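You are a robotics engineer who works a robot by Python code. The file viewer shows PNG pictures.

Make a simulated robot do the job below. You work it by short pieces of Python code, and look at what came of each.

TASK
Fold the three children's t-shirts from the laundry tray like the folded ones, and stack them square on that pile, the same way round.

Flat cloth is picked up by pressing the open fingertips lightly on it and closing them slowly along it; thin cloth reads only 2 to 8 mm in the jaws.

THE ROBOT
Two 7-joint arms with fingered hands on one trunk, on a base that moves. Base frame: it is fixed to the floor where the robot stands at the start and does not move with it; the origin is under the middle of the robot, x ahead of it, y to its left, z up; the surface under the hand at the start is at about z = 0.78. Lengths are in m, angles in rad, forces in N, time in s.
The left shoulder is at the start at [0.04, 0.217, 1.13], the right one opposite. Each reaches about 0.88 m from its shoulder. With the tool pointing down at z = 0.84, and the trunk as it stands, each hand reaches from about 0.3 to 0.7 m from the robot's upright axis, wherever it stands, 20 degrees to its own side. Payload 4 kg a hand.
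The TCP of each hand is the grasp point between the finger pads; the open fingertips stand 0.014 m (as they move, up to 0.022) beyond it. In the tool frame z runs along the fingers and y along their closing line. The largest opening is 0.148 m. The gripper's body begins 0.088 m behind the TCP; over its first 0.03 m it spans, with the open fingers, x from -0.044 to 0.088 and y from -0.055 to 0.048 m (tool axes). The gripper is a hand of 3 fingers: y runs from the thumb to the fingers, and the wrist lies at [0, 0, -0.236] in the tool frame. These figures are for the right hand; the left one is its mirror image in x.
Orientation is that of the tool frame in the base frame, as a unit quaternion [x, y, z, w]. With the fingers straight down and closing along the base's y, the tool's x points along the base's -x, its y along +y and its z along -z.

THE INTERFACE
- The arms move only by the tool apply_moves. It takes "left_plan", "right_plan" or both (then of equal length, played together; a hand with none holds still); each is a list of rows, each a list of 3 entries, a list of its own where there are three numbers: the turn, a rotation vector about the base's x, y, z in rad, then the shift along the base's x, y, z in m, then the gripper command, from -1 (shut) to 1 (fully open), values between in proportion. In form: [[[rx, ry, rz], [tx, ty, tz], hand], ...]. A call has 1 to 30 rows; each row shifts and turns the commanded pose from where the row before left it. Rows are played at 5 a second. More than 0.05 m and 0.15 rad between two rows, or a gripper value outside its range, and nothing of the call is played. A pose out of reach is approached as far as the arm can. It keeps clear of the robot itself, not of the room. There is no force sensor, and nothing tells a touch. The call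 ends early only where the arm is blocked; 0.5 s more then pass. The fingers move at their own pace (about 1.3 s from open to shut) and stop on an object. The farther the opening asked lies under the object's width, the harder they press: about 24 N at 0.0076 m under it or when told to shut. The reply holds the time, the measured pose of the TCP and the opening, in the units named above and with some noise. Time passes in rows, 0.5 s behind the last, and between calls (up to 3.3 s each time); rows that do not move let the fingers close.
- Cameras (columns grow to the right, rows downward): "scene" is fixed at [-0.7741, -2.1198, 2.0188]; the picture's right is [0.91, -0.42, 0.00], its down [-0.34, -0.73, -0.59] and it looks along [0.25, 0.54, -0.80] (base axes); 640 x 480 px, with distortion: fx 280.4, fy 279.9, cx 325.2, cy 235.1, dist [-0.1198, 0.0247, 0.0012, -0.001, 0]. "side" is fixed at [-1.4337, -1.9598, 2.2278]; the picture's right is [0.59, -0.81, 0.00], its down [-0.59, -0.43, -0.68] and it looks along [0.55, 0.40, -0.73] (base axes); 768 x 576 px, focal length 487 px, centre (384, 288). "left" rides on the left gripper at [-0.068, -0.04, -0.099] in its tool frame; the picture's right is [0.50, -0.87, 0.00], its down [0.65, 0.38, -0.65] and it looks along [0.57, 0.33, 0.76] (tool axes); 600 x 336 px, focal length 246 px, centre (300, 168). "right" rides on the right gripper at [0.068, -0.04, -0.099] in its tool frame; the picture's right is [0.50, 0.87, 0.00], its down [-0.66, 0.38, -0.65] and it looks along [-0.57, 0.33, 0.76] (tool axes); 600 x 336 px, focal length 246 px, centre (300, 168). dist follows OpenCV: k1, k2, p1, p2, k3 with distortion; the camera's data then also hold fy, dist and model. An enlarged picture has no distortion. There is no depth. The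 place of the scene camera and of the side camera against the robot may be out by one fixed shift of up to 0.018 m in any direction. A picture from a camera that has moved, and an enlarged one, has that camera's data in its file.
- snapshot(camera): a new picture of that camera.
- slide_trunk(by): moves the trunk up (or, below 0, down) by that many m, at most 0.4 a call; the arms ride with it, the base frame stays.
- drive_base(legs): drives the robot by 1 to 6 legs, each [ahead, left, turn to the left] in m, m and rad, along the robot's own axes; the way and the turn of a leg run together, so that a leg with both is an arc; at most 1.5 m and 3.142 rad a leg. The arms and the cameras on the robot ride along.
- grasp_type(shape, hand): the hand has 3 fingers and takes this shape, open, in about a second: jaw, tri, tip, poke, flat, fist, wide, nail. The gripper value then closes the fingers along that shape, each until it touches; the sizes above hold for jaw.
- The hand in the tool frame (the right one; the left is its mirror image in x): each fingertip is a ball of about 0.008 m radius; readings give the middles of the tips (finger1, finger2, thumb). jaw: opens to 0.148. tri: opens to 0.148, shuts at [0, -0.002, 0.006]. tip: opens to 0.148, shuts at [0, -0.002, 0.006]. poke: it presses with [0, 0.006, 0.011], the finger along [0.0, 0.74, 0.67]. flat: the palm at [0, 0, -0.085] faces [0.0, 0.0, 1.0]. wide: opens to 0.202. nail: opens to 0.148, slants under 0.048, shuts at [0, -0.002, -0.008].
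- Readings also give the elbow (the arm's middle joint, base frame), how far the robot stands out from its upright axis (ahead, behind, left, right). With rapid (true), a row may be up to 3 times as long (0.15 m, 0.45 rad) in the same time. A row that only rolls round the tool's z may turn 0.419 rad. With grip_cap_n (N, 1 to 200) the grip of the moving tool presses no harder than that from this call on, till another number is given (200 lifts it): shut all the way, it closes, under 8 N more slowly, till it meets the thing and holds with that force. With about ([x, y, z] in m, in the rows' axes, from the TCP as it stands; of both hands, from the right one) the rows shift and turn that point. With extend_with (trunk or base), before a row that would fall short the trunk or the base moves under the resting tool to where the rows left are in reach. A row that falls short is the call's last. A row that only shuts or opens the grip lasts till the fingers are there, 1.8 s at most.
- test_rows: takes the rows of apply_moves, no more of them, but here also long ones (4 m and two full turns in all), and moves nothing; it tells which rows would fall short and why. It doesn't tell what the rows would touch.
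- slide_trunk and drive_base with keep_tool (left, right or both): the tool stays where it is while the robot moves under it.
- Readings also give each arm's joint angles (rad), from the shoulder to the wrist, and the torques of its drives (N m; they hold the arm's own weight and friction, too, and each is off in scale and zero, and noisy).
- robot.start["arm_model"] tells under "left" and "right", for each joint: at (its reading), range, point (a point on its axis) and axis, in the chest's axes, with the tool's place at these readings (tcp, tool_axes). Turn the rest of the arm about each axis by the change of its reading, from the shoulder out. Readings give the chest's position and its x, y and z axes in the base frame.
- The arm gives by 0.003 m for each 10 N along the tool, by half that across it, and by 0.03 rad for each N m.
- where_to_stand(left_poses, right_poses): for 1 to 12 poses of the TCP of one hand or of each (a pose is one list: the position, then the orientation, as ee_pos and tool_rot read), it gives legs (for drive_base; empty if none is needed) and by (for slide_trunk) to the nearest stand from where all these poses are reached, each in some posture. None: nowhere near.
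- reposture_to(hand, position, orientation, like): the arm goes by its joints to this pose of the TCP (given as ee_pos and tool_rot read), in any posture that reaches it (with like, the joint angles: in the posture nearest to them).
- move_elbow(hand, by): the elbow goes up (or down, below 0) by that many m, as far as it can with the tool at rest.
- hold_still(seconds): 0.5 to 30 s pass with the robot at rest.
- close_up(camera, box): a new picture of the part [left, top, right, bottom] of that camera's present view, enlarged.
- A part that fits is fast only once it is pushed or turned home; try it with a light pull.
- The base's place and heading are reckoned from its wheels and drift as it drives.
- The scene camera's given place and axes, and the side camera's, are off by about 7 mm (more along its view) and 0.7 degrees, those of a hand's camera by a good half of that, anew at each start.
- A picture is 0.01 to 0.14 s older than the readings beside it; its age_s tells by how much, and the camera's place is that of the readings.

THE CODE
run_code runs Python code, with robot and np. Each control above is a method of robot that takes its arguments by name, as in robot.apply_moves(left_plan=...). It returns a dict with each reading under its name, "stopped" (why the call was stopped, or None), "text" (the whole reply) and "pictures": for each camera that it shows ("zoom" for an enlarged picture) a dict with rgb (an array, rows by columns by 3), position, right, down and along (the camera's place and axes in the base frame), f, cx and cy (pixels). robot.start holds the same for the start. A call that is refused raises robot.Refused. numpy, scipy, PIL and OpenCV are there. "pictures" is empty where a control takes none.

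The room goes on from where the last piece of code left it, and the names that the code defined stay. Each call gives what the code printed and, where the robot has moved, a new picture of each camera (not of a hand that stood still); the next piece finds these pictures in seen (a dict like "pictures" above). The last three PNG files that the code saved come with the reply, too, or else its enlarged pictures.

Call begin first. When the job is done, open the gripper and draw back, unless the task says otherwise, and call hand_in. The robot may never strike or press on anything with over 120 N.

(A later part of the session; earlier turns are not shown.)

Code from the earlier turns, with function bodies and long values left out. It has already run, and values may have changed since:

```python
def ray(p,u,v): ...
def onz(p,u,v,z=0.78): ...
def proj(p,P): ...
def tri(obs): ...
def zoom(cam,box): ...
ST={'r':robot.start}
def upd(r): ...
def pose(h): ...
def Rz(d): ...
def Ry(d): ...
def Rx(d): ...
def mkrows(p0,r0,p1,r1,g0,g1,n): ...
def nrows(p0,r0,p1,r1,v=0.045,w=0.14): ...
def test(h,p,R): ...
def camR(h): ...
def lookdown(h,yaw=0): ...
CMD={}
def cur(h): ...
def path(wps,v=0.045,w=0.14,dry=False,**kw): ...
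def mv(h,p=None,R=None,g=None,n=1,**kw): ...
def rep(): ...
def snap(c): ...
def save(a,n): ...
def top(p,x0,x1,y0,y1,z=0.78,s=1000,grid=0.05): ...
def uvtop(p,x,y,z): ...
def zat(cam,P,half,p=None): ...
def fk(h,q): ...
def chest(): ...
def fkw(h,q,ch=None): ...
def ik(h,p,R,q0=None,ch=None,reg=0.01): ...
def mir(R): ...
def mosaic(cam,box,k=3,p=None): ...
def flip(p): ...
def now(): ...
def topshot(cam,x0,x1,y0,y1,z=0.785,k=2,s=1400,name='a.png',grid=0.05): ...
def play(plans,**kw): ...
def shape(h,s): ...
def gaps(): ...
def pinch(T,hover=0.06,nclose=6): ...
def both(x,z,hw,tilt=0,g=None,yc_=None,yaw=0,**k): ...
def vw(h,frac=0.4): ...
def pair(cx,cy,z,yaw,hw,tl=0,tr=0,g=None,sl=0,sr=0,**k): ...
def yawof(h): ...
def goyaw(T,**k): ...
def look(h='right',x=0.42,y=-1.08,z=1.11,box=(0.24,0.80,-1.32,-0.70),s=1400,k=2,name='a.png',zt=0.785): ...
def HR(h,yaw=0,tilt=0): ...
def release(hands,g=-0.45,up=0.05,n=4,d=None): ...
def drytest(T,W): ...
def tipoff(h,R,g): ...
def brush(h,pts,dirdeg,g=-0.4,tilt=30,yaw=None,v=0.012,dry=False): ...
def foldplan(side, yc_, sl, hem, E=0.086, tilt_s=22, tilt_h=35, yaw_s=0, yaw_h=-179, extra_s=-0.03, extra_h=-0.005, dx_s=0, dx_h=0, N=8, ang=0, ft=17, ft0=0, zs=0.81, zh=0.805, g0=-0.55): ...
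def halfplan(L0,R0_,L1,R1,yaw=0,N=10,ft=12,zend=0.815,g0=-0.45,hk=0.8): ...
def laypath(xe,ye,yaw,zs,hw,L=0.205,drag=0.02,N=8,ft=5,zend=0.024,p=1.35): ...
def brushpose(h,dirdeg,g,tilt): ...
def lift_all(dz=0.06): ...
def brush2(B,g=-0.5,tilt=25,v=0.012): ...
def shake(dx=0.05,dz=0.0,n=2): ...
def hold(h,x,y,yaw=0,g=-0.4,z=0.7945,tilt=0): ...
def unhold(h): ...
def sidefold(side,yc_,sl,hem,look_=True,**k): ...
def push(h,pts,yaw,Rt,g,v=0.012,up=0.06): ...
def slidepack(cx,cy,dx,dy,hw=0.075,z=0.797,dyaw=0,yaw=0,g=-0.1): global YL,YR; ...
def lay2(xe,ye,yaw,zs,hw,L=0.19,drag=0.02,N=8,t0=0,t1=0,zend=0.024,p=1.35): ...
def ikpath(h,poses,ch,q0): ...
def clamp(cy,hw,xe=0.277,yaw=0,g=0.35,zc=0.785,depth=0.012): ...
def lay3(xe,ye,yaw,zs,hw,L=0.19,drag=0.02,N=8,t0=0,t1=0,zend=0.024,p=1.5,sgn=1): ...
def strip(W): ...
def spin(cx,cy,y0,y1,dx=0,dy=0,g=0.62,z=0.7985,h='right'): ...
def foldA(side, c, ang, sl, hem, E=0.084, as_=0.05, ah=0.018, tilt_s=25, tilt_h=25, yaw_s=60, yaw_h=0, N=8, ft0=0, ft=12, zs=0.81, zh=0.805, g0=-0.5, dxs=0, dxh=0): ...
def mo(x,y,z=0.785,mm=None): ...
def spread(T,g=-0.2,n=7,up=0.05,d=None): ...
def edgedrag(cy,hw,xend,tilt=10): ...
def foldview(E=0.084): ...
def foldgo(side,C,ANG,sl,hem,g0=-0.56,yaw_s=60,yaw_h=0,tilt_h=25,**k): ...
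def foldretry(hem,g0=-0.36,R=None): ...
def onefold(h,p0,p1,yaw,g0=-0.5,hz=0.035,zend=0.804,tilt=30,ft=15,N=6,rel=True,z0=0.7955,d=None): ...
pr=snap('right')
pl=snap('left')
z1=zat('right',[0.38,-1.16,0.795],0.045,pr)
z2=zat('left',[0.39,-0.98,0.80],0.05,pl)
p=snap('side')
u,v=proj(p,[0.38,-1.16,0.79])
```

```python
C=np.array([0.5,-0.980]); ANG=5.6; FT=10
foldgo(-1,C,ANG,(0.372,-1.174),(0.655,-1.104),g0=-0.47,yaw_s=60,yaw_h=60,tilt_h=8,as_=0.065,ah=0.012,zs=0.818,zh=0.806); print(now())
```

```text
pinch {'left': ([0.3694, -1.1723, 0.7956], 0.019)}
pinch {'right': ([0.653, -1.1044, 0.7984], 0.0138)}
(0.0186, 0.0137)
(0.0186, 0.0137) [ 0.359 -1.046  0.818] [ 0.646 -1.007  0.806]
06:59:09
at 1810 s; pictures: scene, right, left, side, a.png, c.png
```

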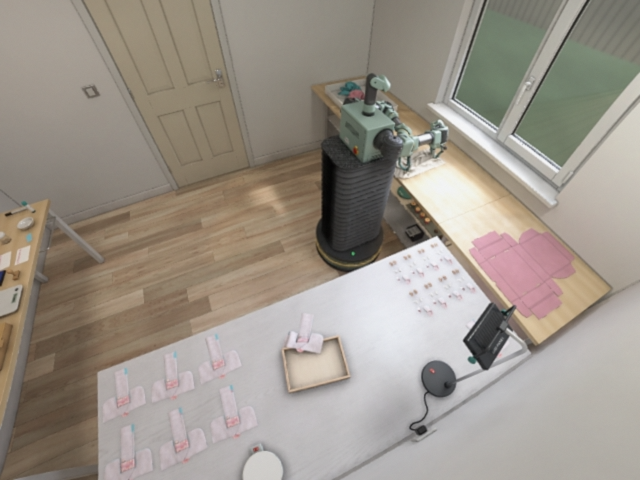

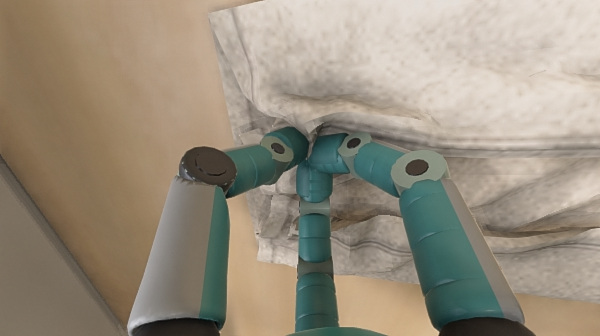

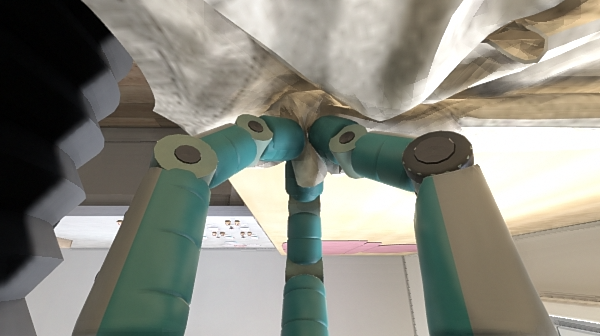

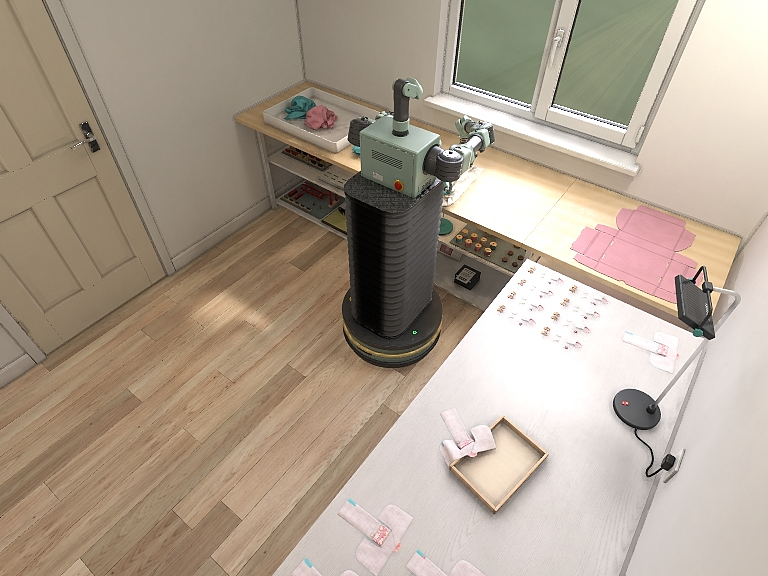

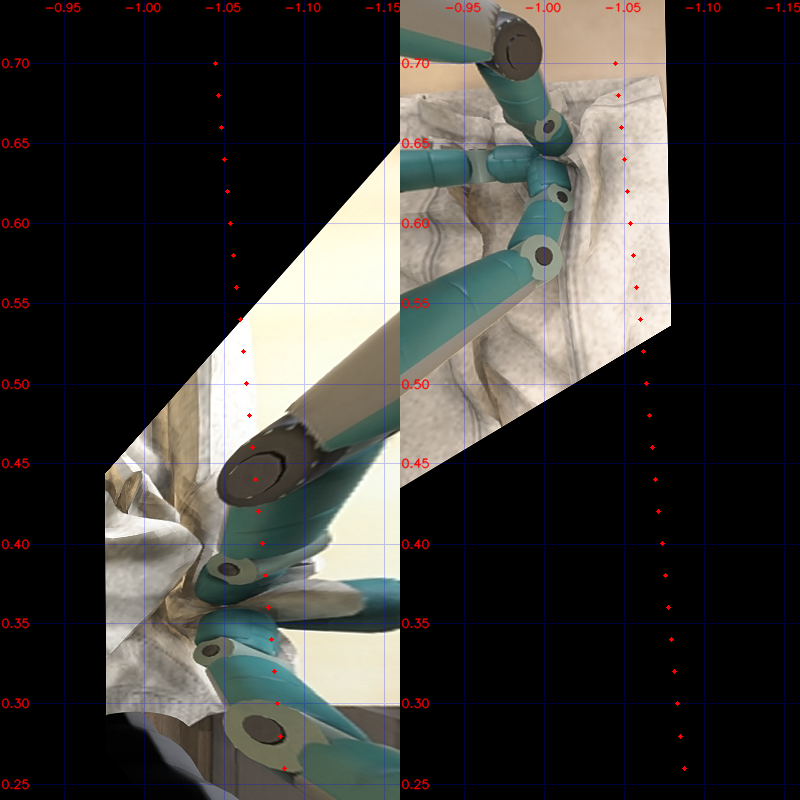

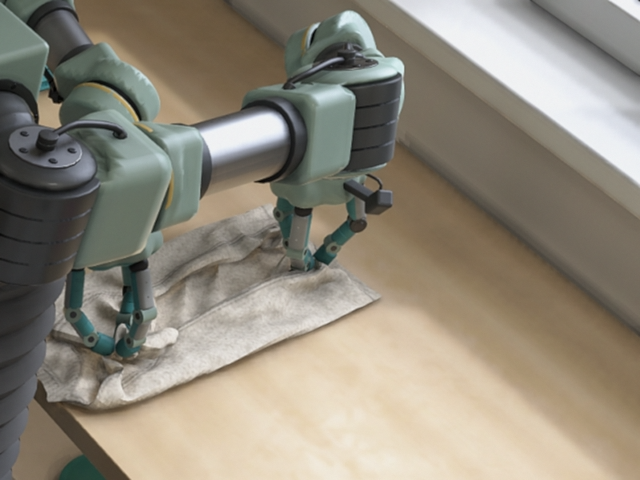

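```python
path([{'right':([0.645,-0.985,0.812],None,None),'left':([0.358,-1.035,0.825],None,None),'v':0.012},{'right':([0.645,-0.962,0.808],None,None),'left':([0.357,-1.024,0.82],None,None),'v':0.012}])
foldview()
zs_=zoom('scene',[390,125,470,185]); save(top(zs_,0.24,0.74,-1.18,-0.84,0.788,1600),'b.png'); print(gaps(),now())
```

```text
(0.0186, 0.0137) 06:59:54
at 1811 s; pictures: scene, right, left, side, a.png, c.png, b.png
```

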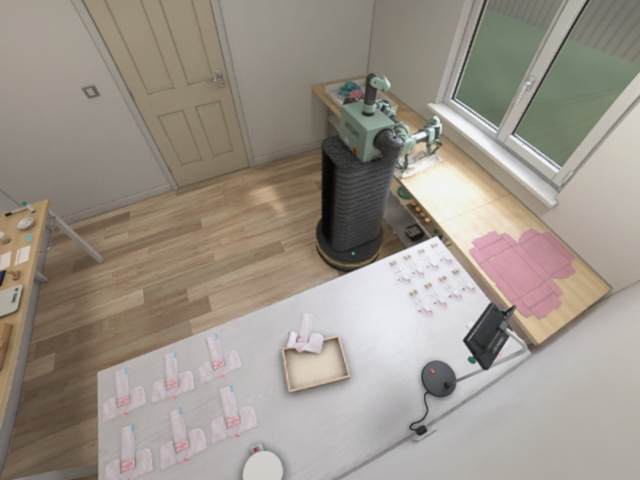

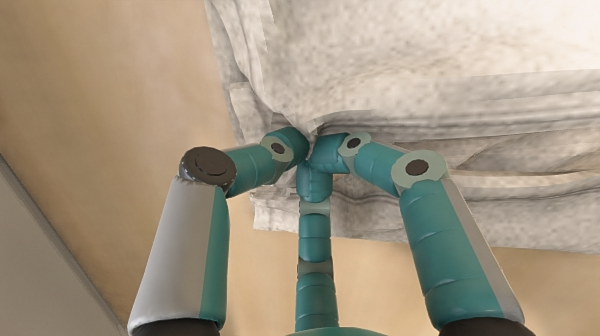

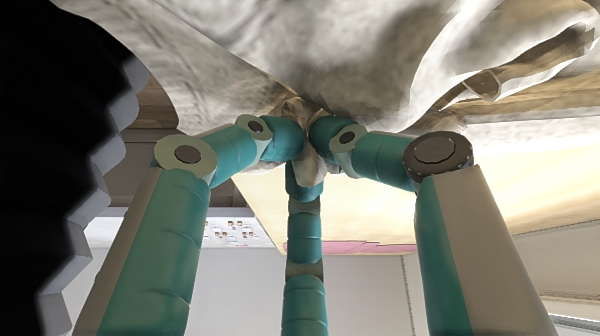

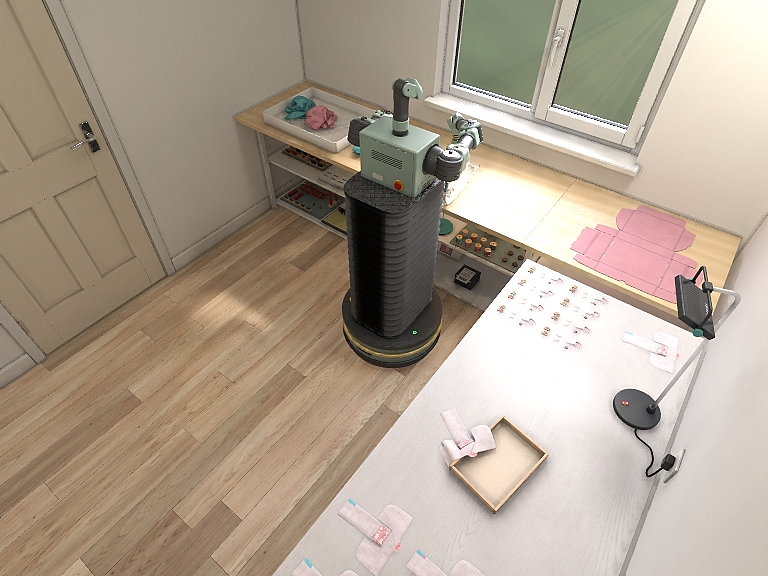

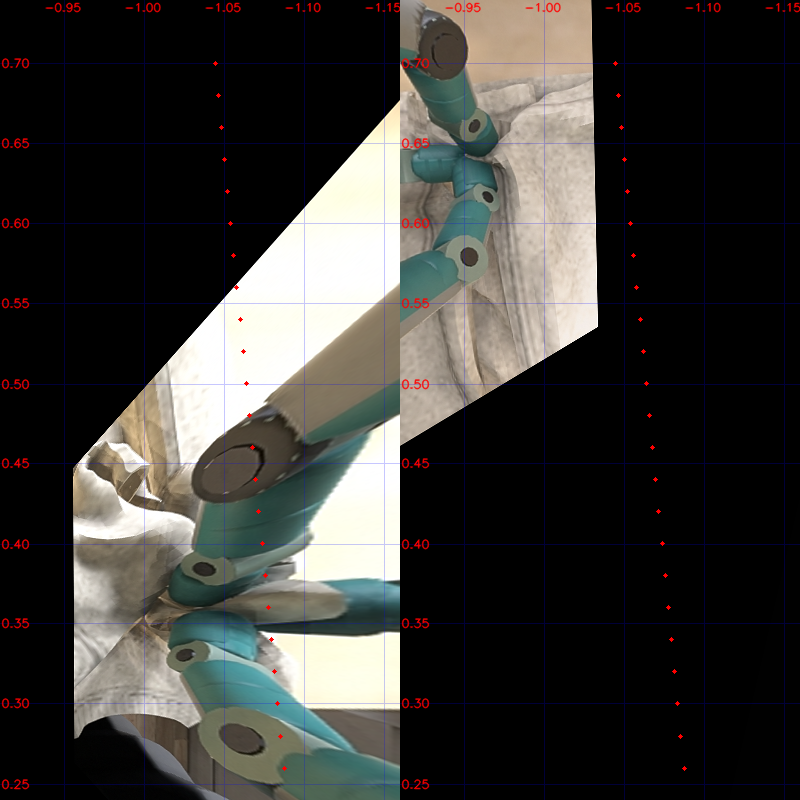

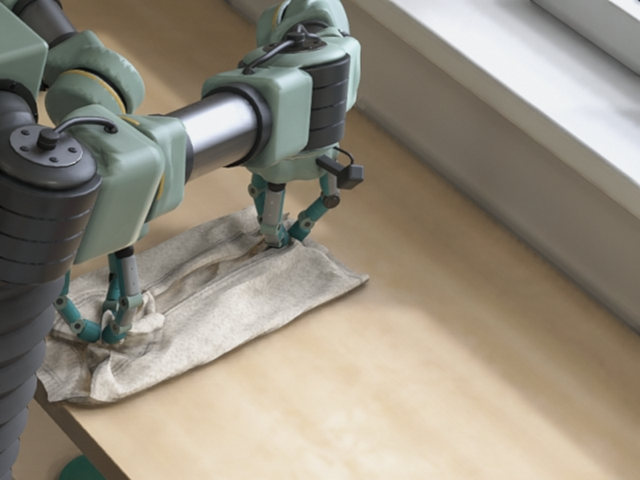

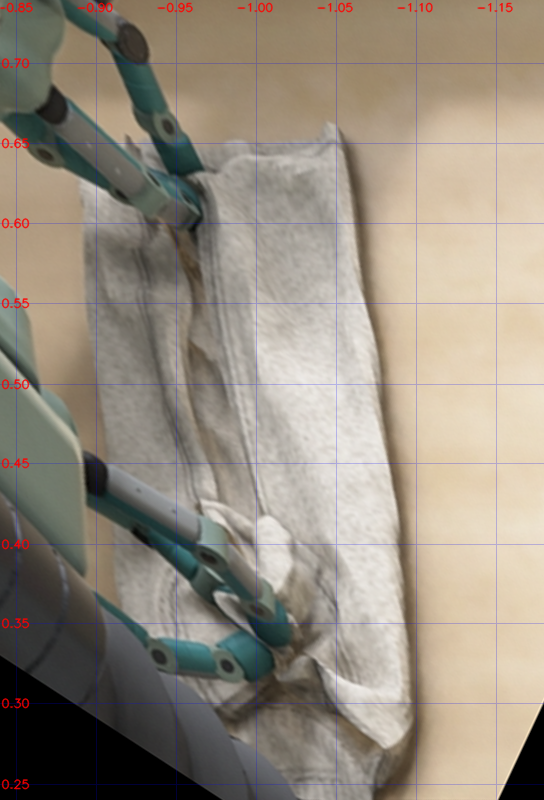

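```python
release(['left','right'],g=-0.45,up=0.05,d={'right':[-0.005,0.01,0],'left':[0,0.012,0]})
path([{'left':([0.40,-0.80,0.95],HR('left',0),None),'right':([0.58,-1.10,0.95],HR('right',30),None)}])
m=look(x=0.41,y=-1.06,box=(0.22,0.78,-1.20,-0.76),s=1700); save(zoom('scene',[385,125,465,185]),'c.png'); print(now())
```

```text
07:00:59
at 1820 s; pictures: scene, right, left, side, a.png, c.png
```

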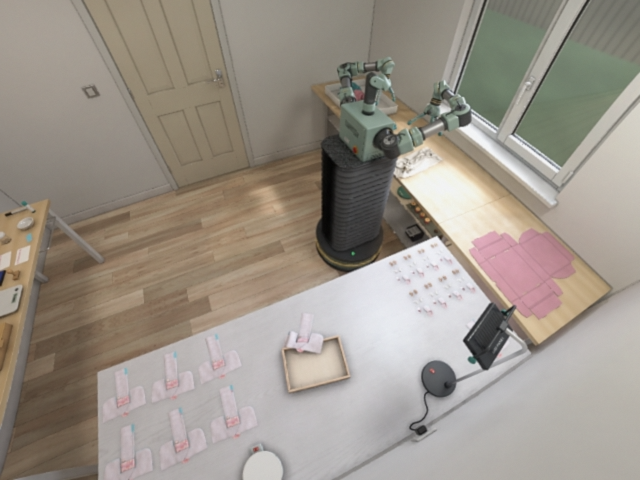

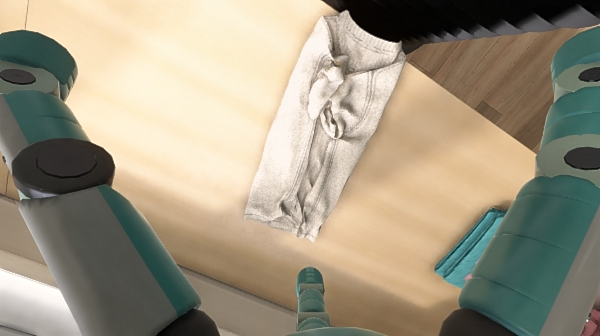

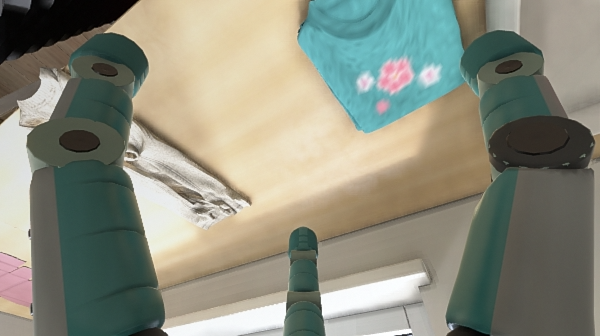

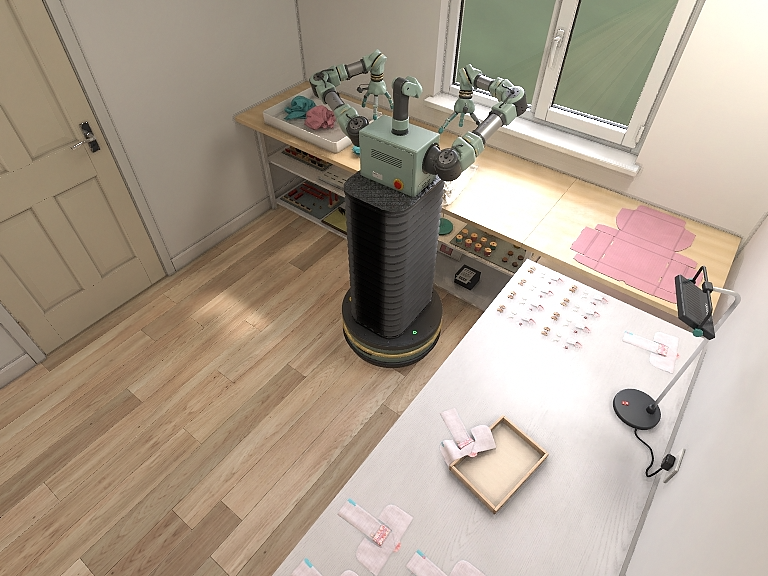

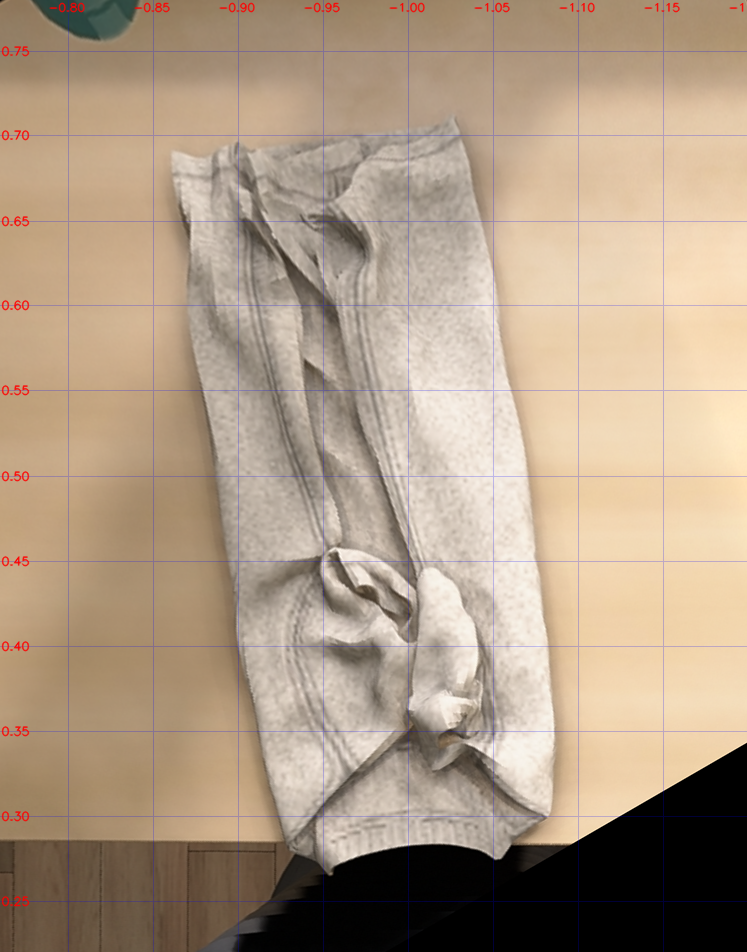

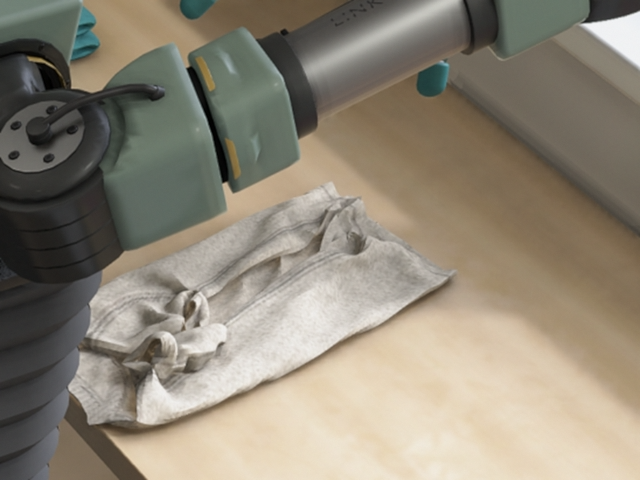

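```python
shape('right','jaw')
RH=Rx(35)*HR('right',0)
goyaw({'right':([0.33,-1.10,0.88],0,Rx(35),-1)})
path([{'right':([0.322,-1.070,0.83],RH,-1),'v':0.03},{'right':([0.322,-1.070,0.8005],RH,-1),'v':0.012}])
print(ST['r']['right_ee_pos'])
ok=brush2({'left':([[0.388,-1.052,0.800],[0.388,-1.02,0.801],[0.385,-0.98,0.802],[0.385,-0.93,0.802]],90)},g=-0.58,tilt=28)
path([{'right':(cur('right')[0]+[0,-0.01,0.06],None,None),'v':0.025}])
m=look(x=0.41,y=-1.06,box=(0.22,0.78,-1.20,-0.76),s=1700); save(zoom('scene',[385,125,465,185]),'c.png'); print(ok,now())
```

```text
[0.3197, -1.0711, 0.804]
!! ['right hand out of reach, approached as far as the arm can: row 2 (row 2: joint 4 at its end (1 is at the shoulder); short by 0.008 m and 0.0 rad)']
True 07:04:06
at 1848 s; pictures: scene, right, left, side, a.png, c.png
```

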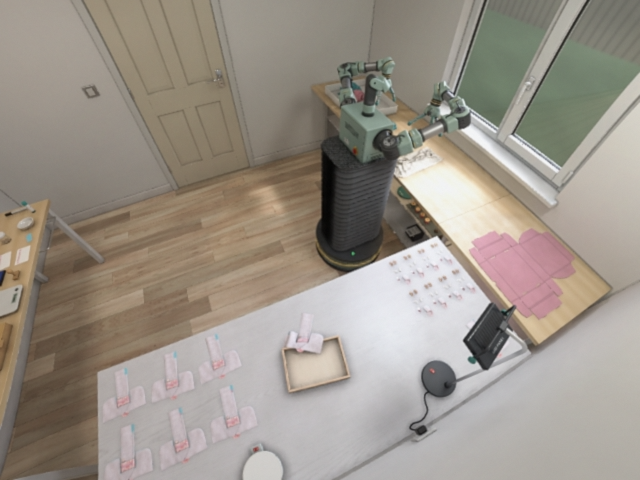

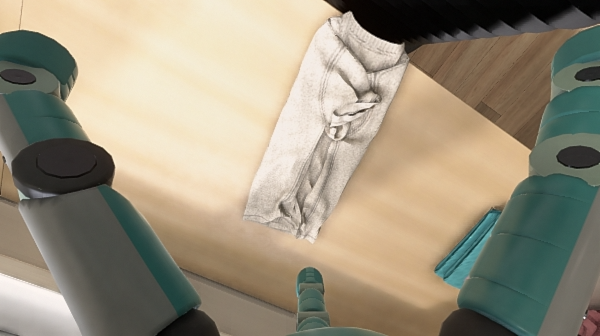

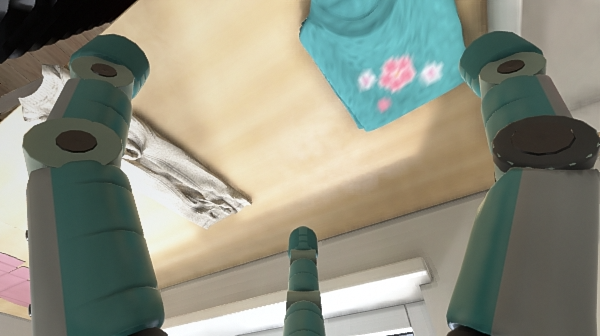

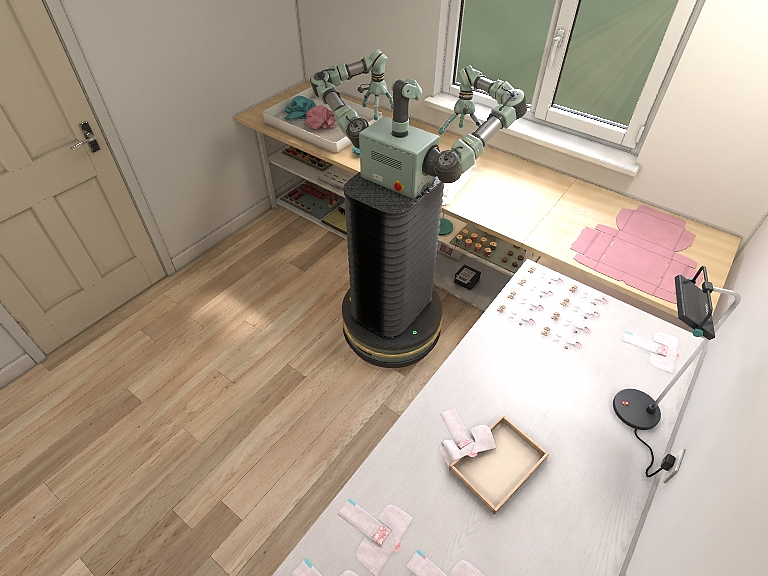

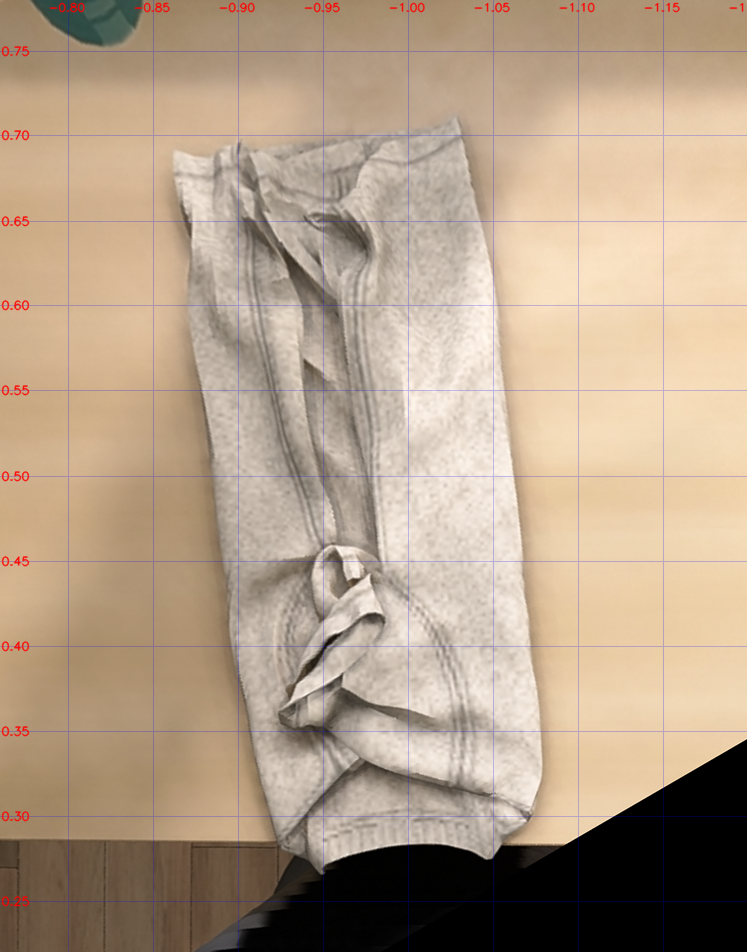

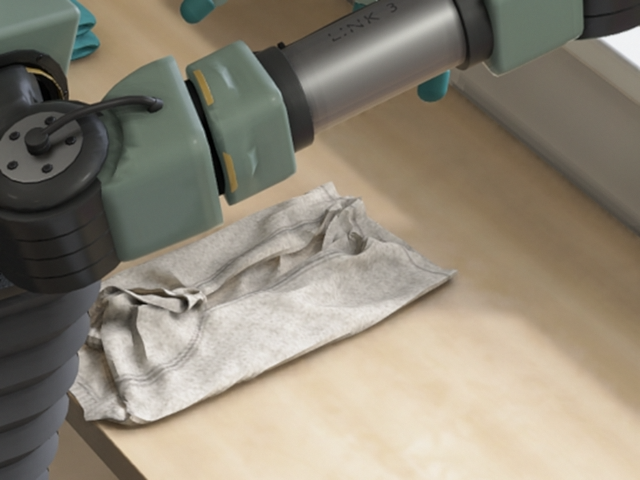

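```python
shape('right','jaw')
upd(robot.drive_base(legs=[[-0.11,-0.012,0]])); CMD.clear(); print(ST['r']['robot x, y, heading'])
YL=YR=0
cx,cy,hw=0.385,-0.989,0.068
goyaw({'left':([cx-0.01,cy+hw+0.02,0.88],6,None,-0.55),'right':([cx,cy-hw-0.02,0.88],6,None,-0.55)})
path([pair(cx,cy,0.83,6,hw,g=-0.55,v=0.03),pair(cx,cy,0.7995,6,hw,v=0.012),pair(cx-0.042,cy-0.002,0.7995,1,hw,v=0.008,w=0.03),pair(cx-0.042,cy-0.002,0.86,1,hw,v=0.02)])
m=look(x=0.37,y=-1.06,box=(0.18,0.74,-1.20,-0.76),s=1700); print(now())
```

```text
[-0.1006, -0.9908, 0.005]
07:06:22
at 1863 s; pictures: scene, right, left, side, a.png
```

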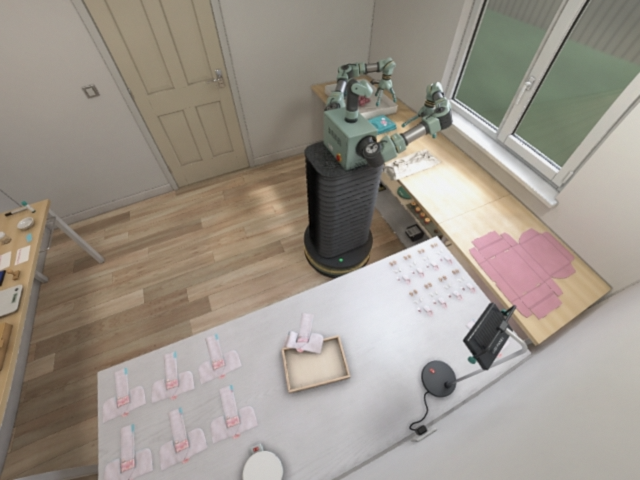

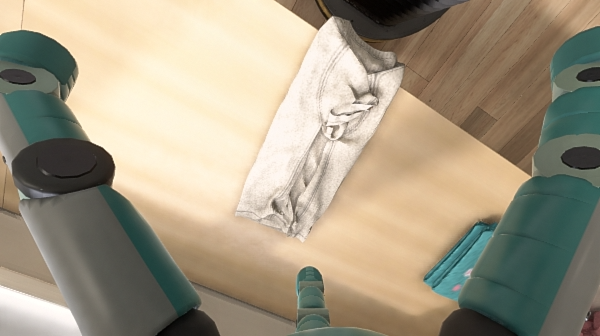

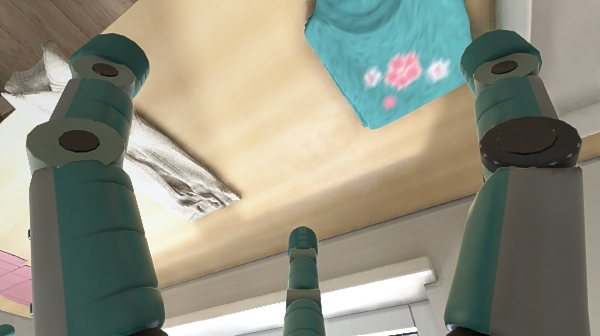

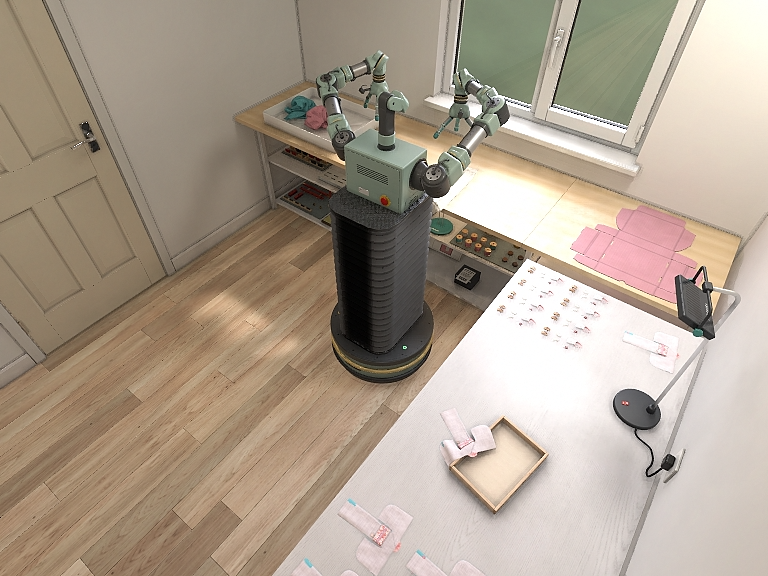

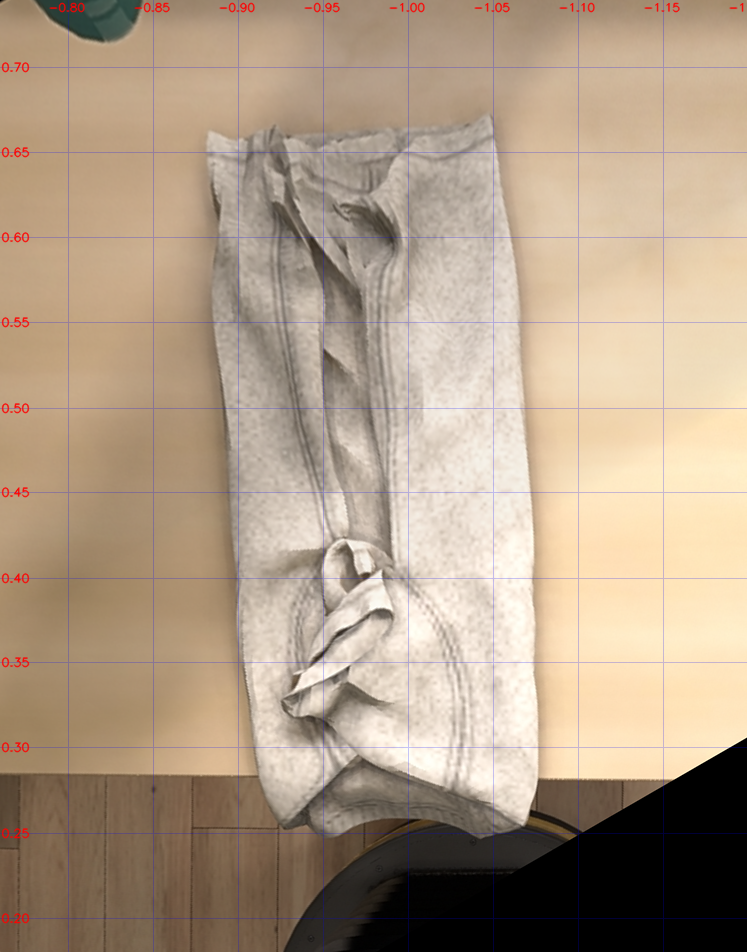

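```python
def preclamp(cy,hw,g=0.35):
    global YL,YR
    shape('right','jaw'); shape('left','jaw'); YL,YR=-90,90
    bx,by,_=ST['r']['robot x, y, heading']
    goyaw({'left':([bx+0.48,by+0.13,1.06],-90,Ry(-15),g),'right':([bx+0.48,by-0.13,1.06],90,Ry(-15),g)})
    upd(robot.drive_base(legs=[[-0.335-bx,cy-by,-ST['r']['robot x, y, heading'][2]]])); CMD.clear()
    upd(robot.slide_trunk(by=float(0.985-ST['r']['chest position'][2]))); CMD.clear()
    W=[pair(0.16,cy,0.83,0,0.10,35,35,g=g),pair(0.17,cy,0.79,0,hw,45,45,g=g)]
    t=path(W,dry=True)
    if 'short' in t: print(t[:600]); return False
    return path(W)
print(preclamp(-0.998,0.064)); print(ST['r']['robot x, y, heading'],ST['r']['chest position'])
p=snap('side'); u,v=proj(p,[0.24,-1.0,0.79]); save(zoom('side',[int(u-40),int(v-30),int(u+40),int(v+30)]),'a.png')
p=snap('scene'); u,v=proj(p,[0.24,-1.0,0.79]); save(zoom('scene',[int(u-36),int(v-27),int(u+36),int(v+27)]),'c.png'); print(now())
```

```text
True
[-0.3354, -1.005, -0.002] [-0.3327, -1.0014, 0.9855]
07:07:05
at 1874 s; pictures: scene, right, left, side, a.png, c.png
```

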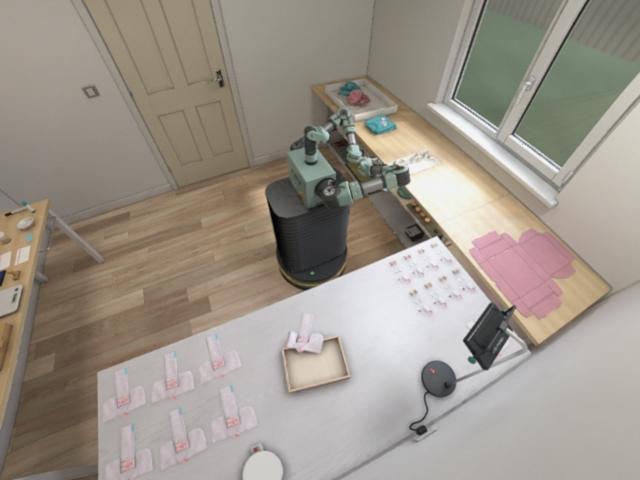

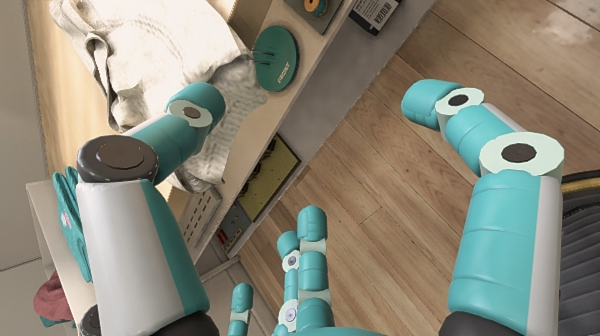

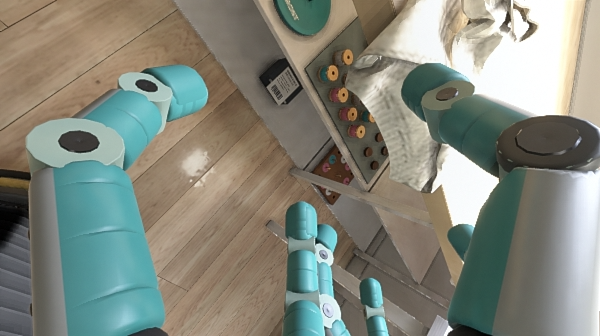

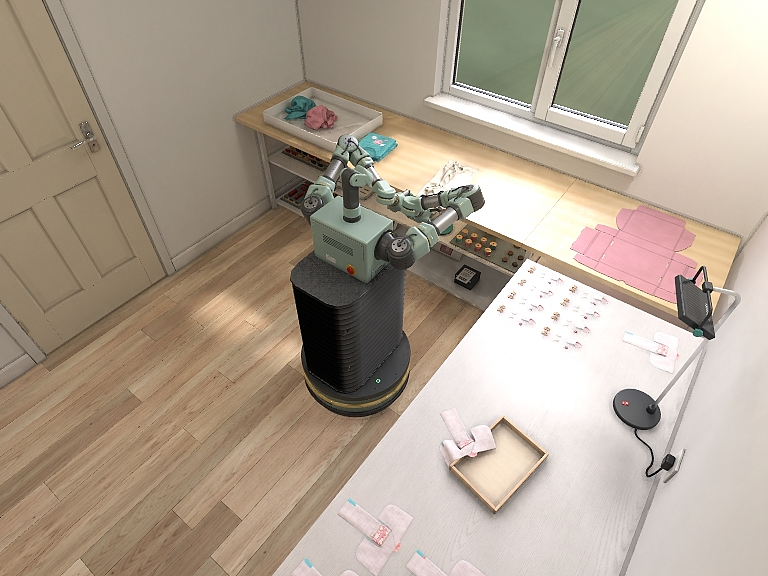

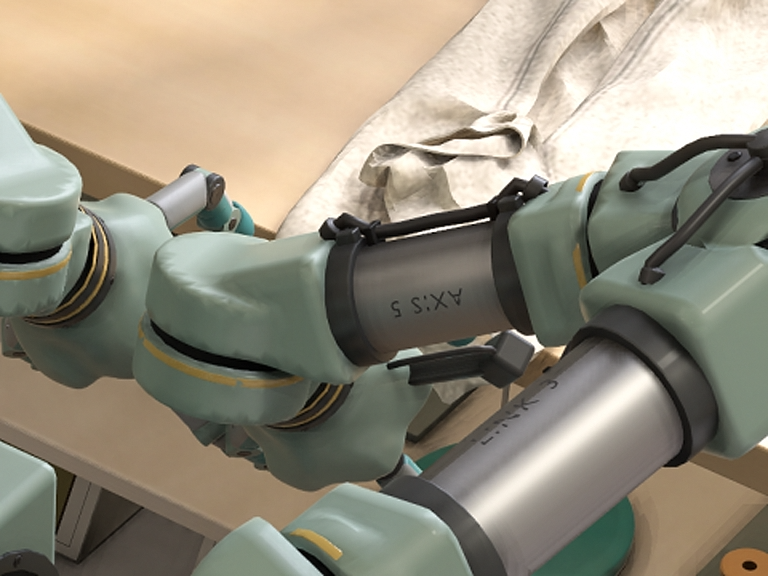

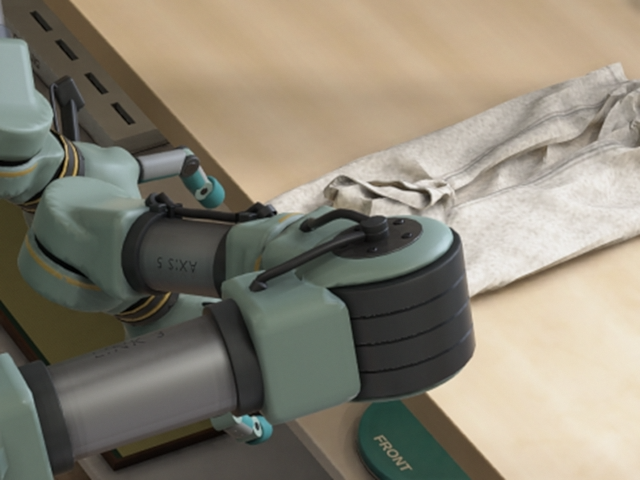

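```python
pr=snap('right'); pl=snap('left')
zr=zat('right',[0.25,-1.0,0.77],0.075,pr); zl=zat('left',[0.25,-1.0,0.77],0.075,pl)
save(np.vstack([zr['rgb'],zl['rgb']]),'b.png')
print(tri([(pr,268,98),(pl,388,180)]), tri([(pr,218,183),(pl,347,80)]), tri([(pr,252,55),(pl,430,192)]), tri([(pr,187,192),(pl,358,57)]))
```

```text
(array([ 0.2387, -1.0526,  0.7554]), array([0.0053, 0.0053])) (array([ 0.2453, -0.9431,  0.7545]), array([0.0051, 0.0051])) (array([ 0.25  , -1.0771,  0.781 ]), array([0.0098, 0.0098])) (array([ 0.2502, -0.9277,  0.7747]), array([0.0003, 0.0003]))
at 1874 s; pictures: b.png
```

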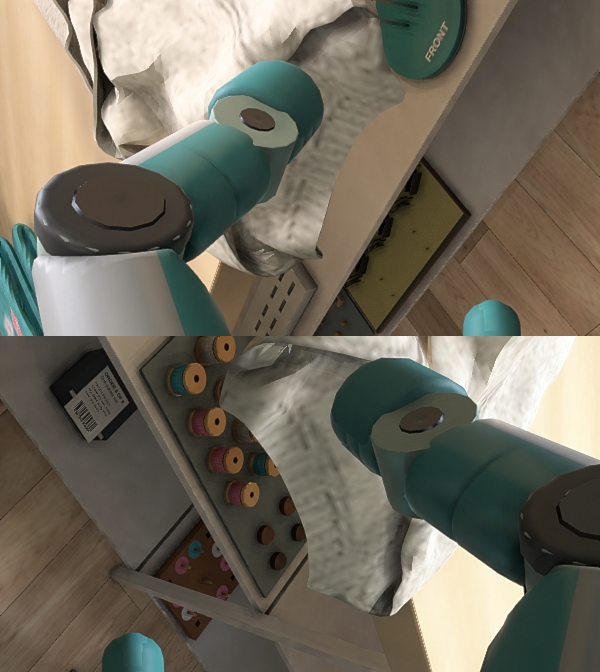

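```python
def clamp2(cy,hw,x=0.266,z0=0.772,z1=0.794,yaw=0,g=0.35):
    path([pair(x-0.07,cy,z0-0.008,yaw,hw,45,45,g=g,v=0.03),pair(x-0.025,cy,z0,yaw,hw,45,45,v=0.015),pair(x,cy,z0+0.004,yaw,hw,45,45,v=0.012),
          pair(x,cy,z1-0.008,yaw,hw,45,45,g=-0.3,n=4),pair(x,cy,z1,yaw,hw,45,45,g=-1,n=5),pair(x,cy,z1,yaw,hw,45,45,n=2)])
    print('clamp',gaps(),ST['r']['left_ee_pos'],ST['r']['right_ee_pos'])
clamp2(-1.0,0.062)
path([pair(0.25,-1.0,0.815,1,0.063,40,40,v=0.012)]); print(gaps())
p=snap('scene'); u,v=proj(p,[0.30,-1.0,0.79]); save(zoom('scene',[int(u-36),int(v-27),int(u+36),int(v+27)]),'c.png'); print(now())
```

```text
clamp (0.0, 0.0) [0.2663, -0.9392, 0.7928] [0.2671, -1.0626, 0.7926]
(0.0, 0.0)
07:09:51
at 1881 s; pictures: scene, right, left, side, c.png
```

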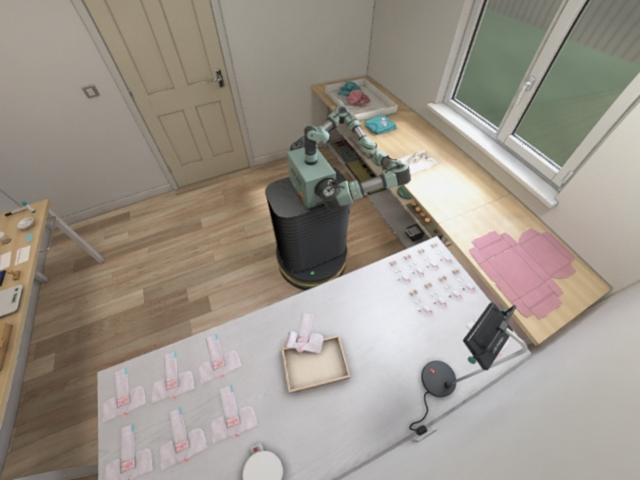

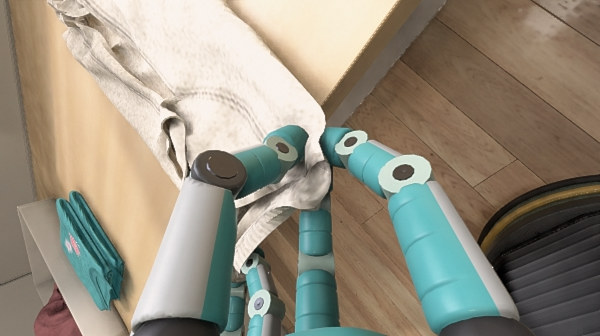

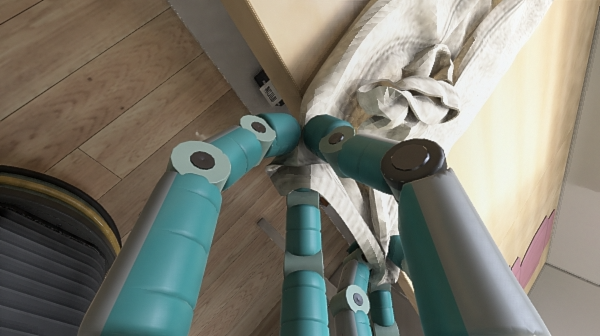

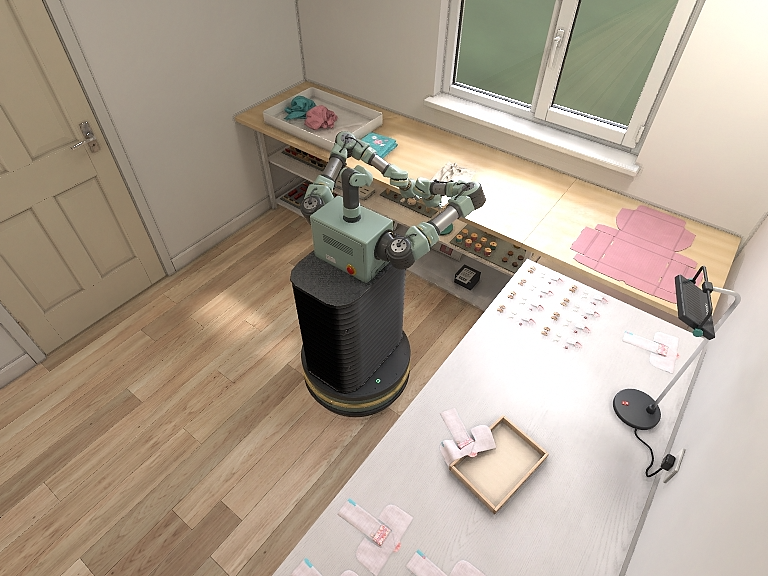

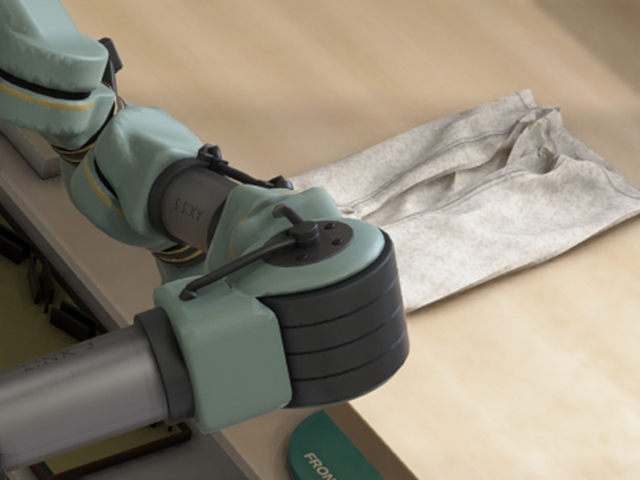

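```python
path([pair(0.165,-1.004,0.815,2,0.063,42,42,v=0.012)]); print(gaps())
p=snap('scene'); zs_=zoom('scene',[375,125,455,185]); save(zs_,'c.png'); save(top(zs_,0.20,0.70,-1.18,-0.84,0.788,1500),'b.png')
pr=snap('right'); pl=snap('left')
save(np.hstack([top(pl,0.24,0.70,-1.12,-0.86,0.79,1500),top(pr,0.24,0.70,-1.12,-0.86,0.79,1500)]),'a.png'); print(now())
```

```text
(0.0, 0.0)
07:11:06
at 1883 s; pictures: scene, right, left, side, c.png, b.png, a.png
```

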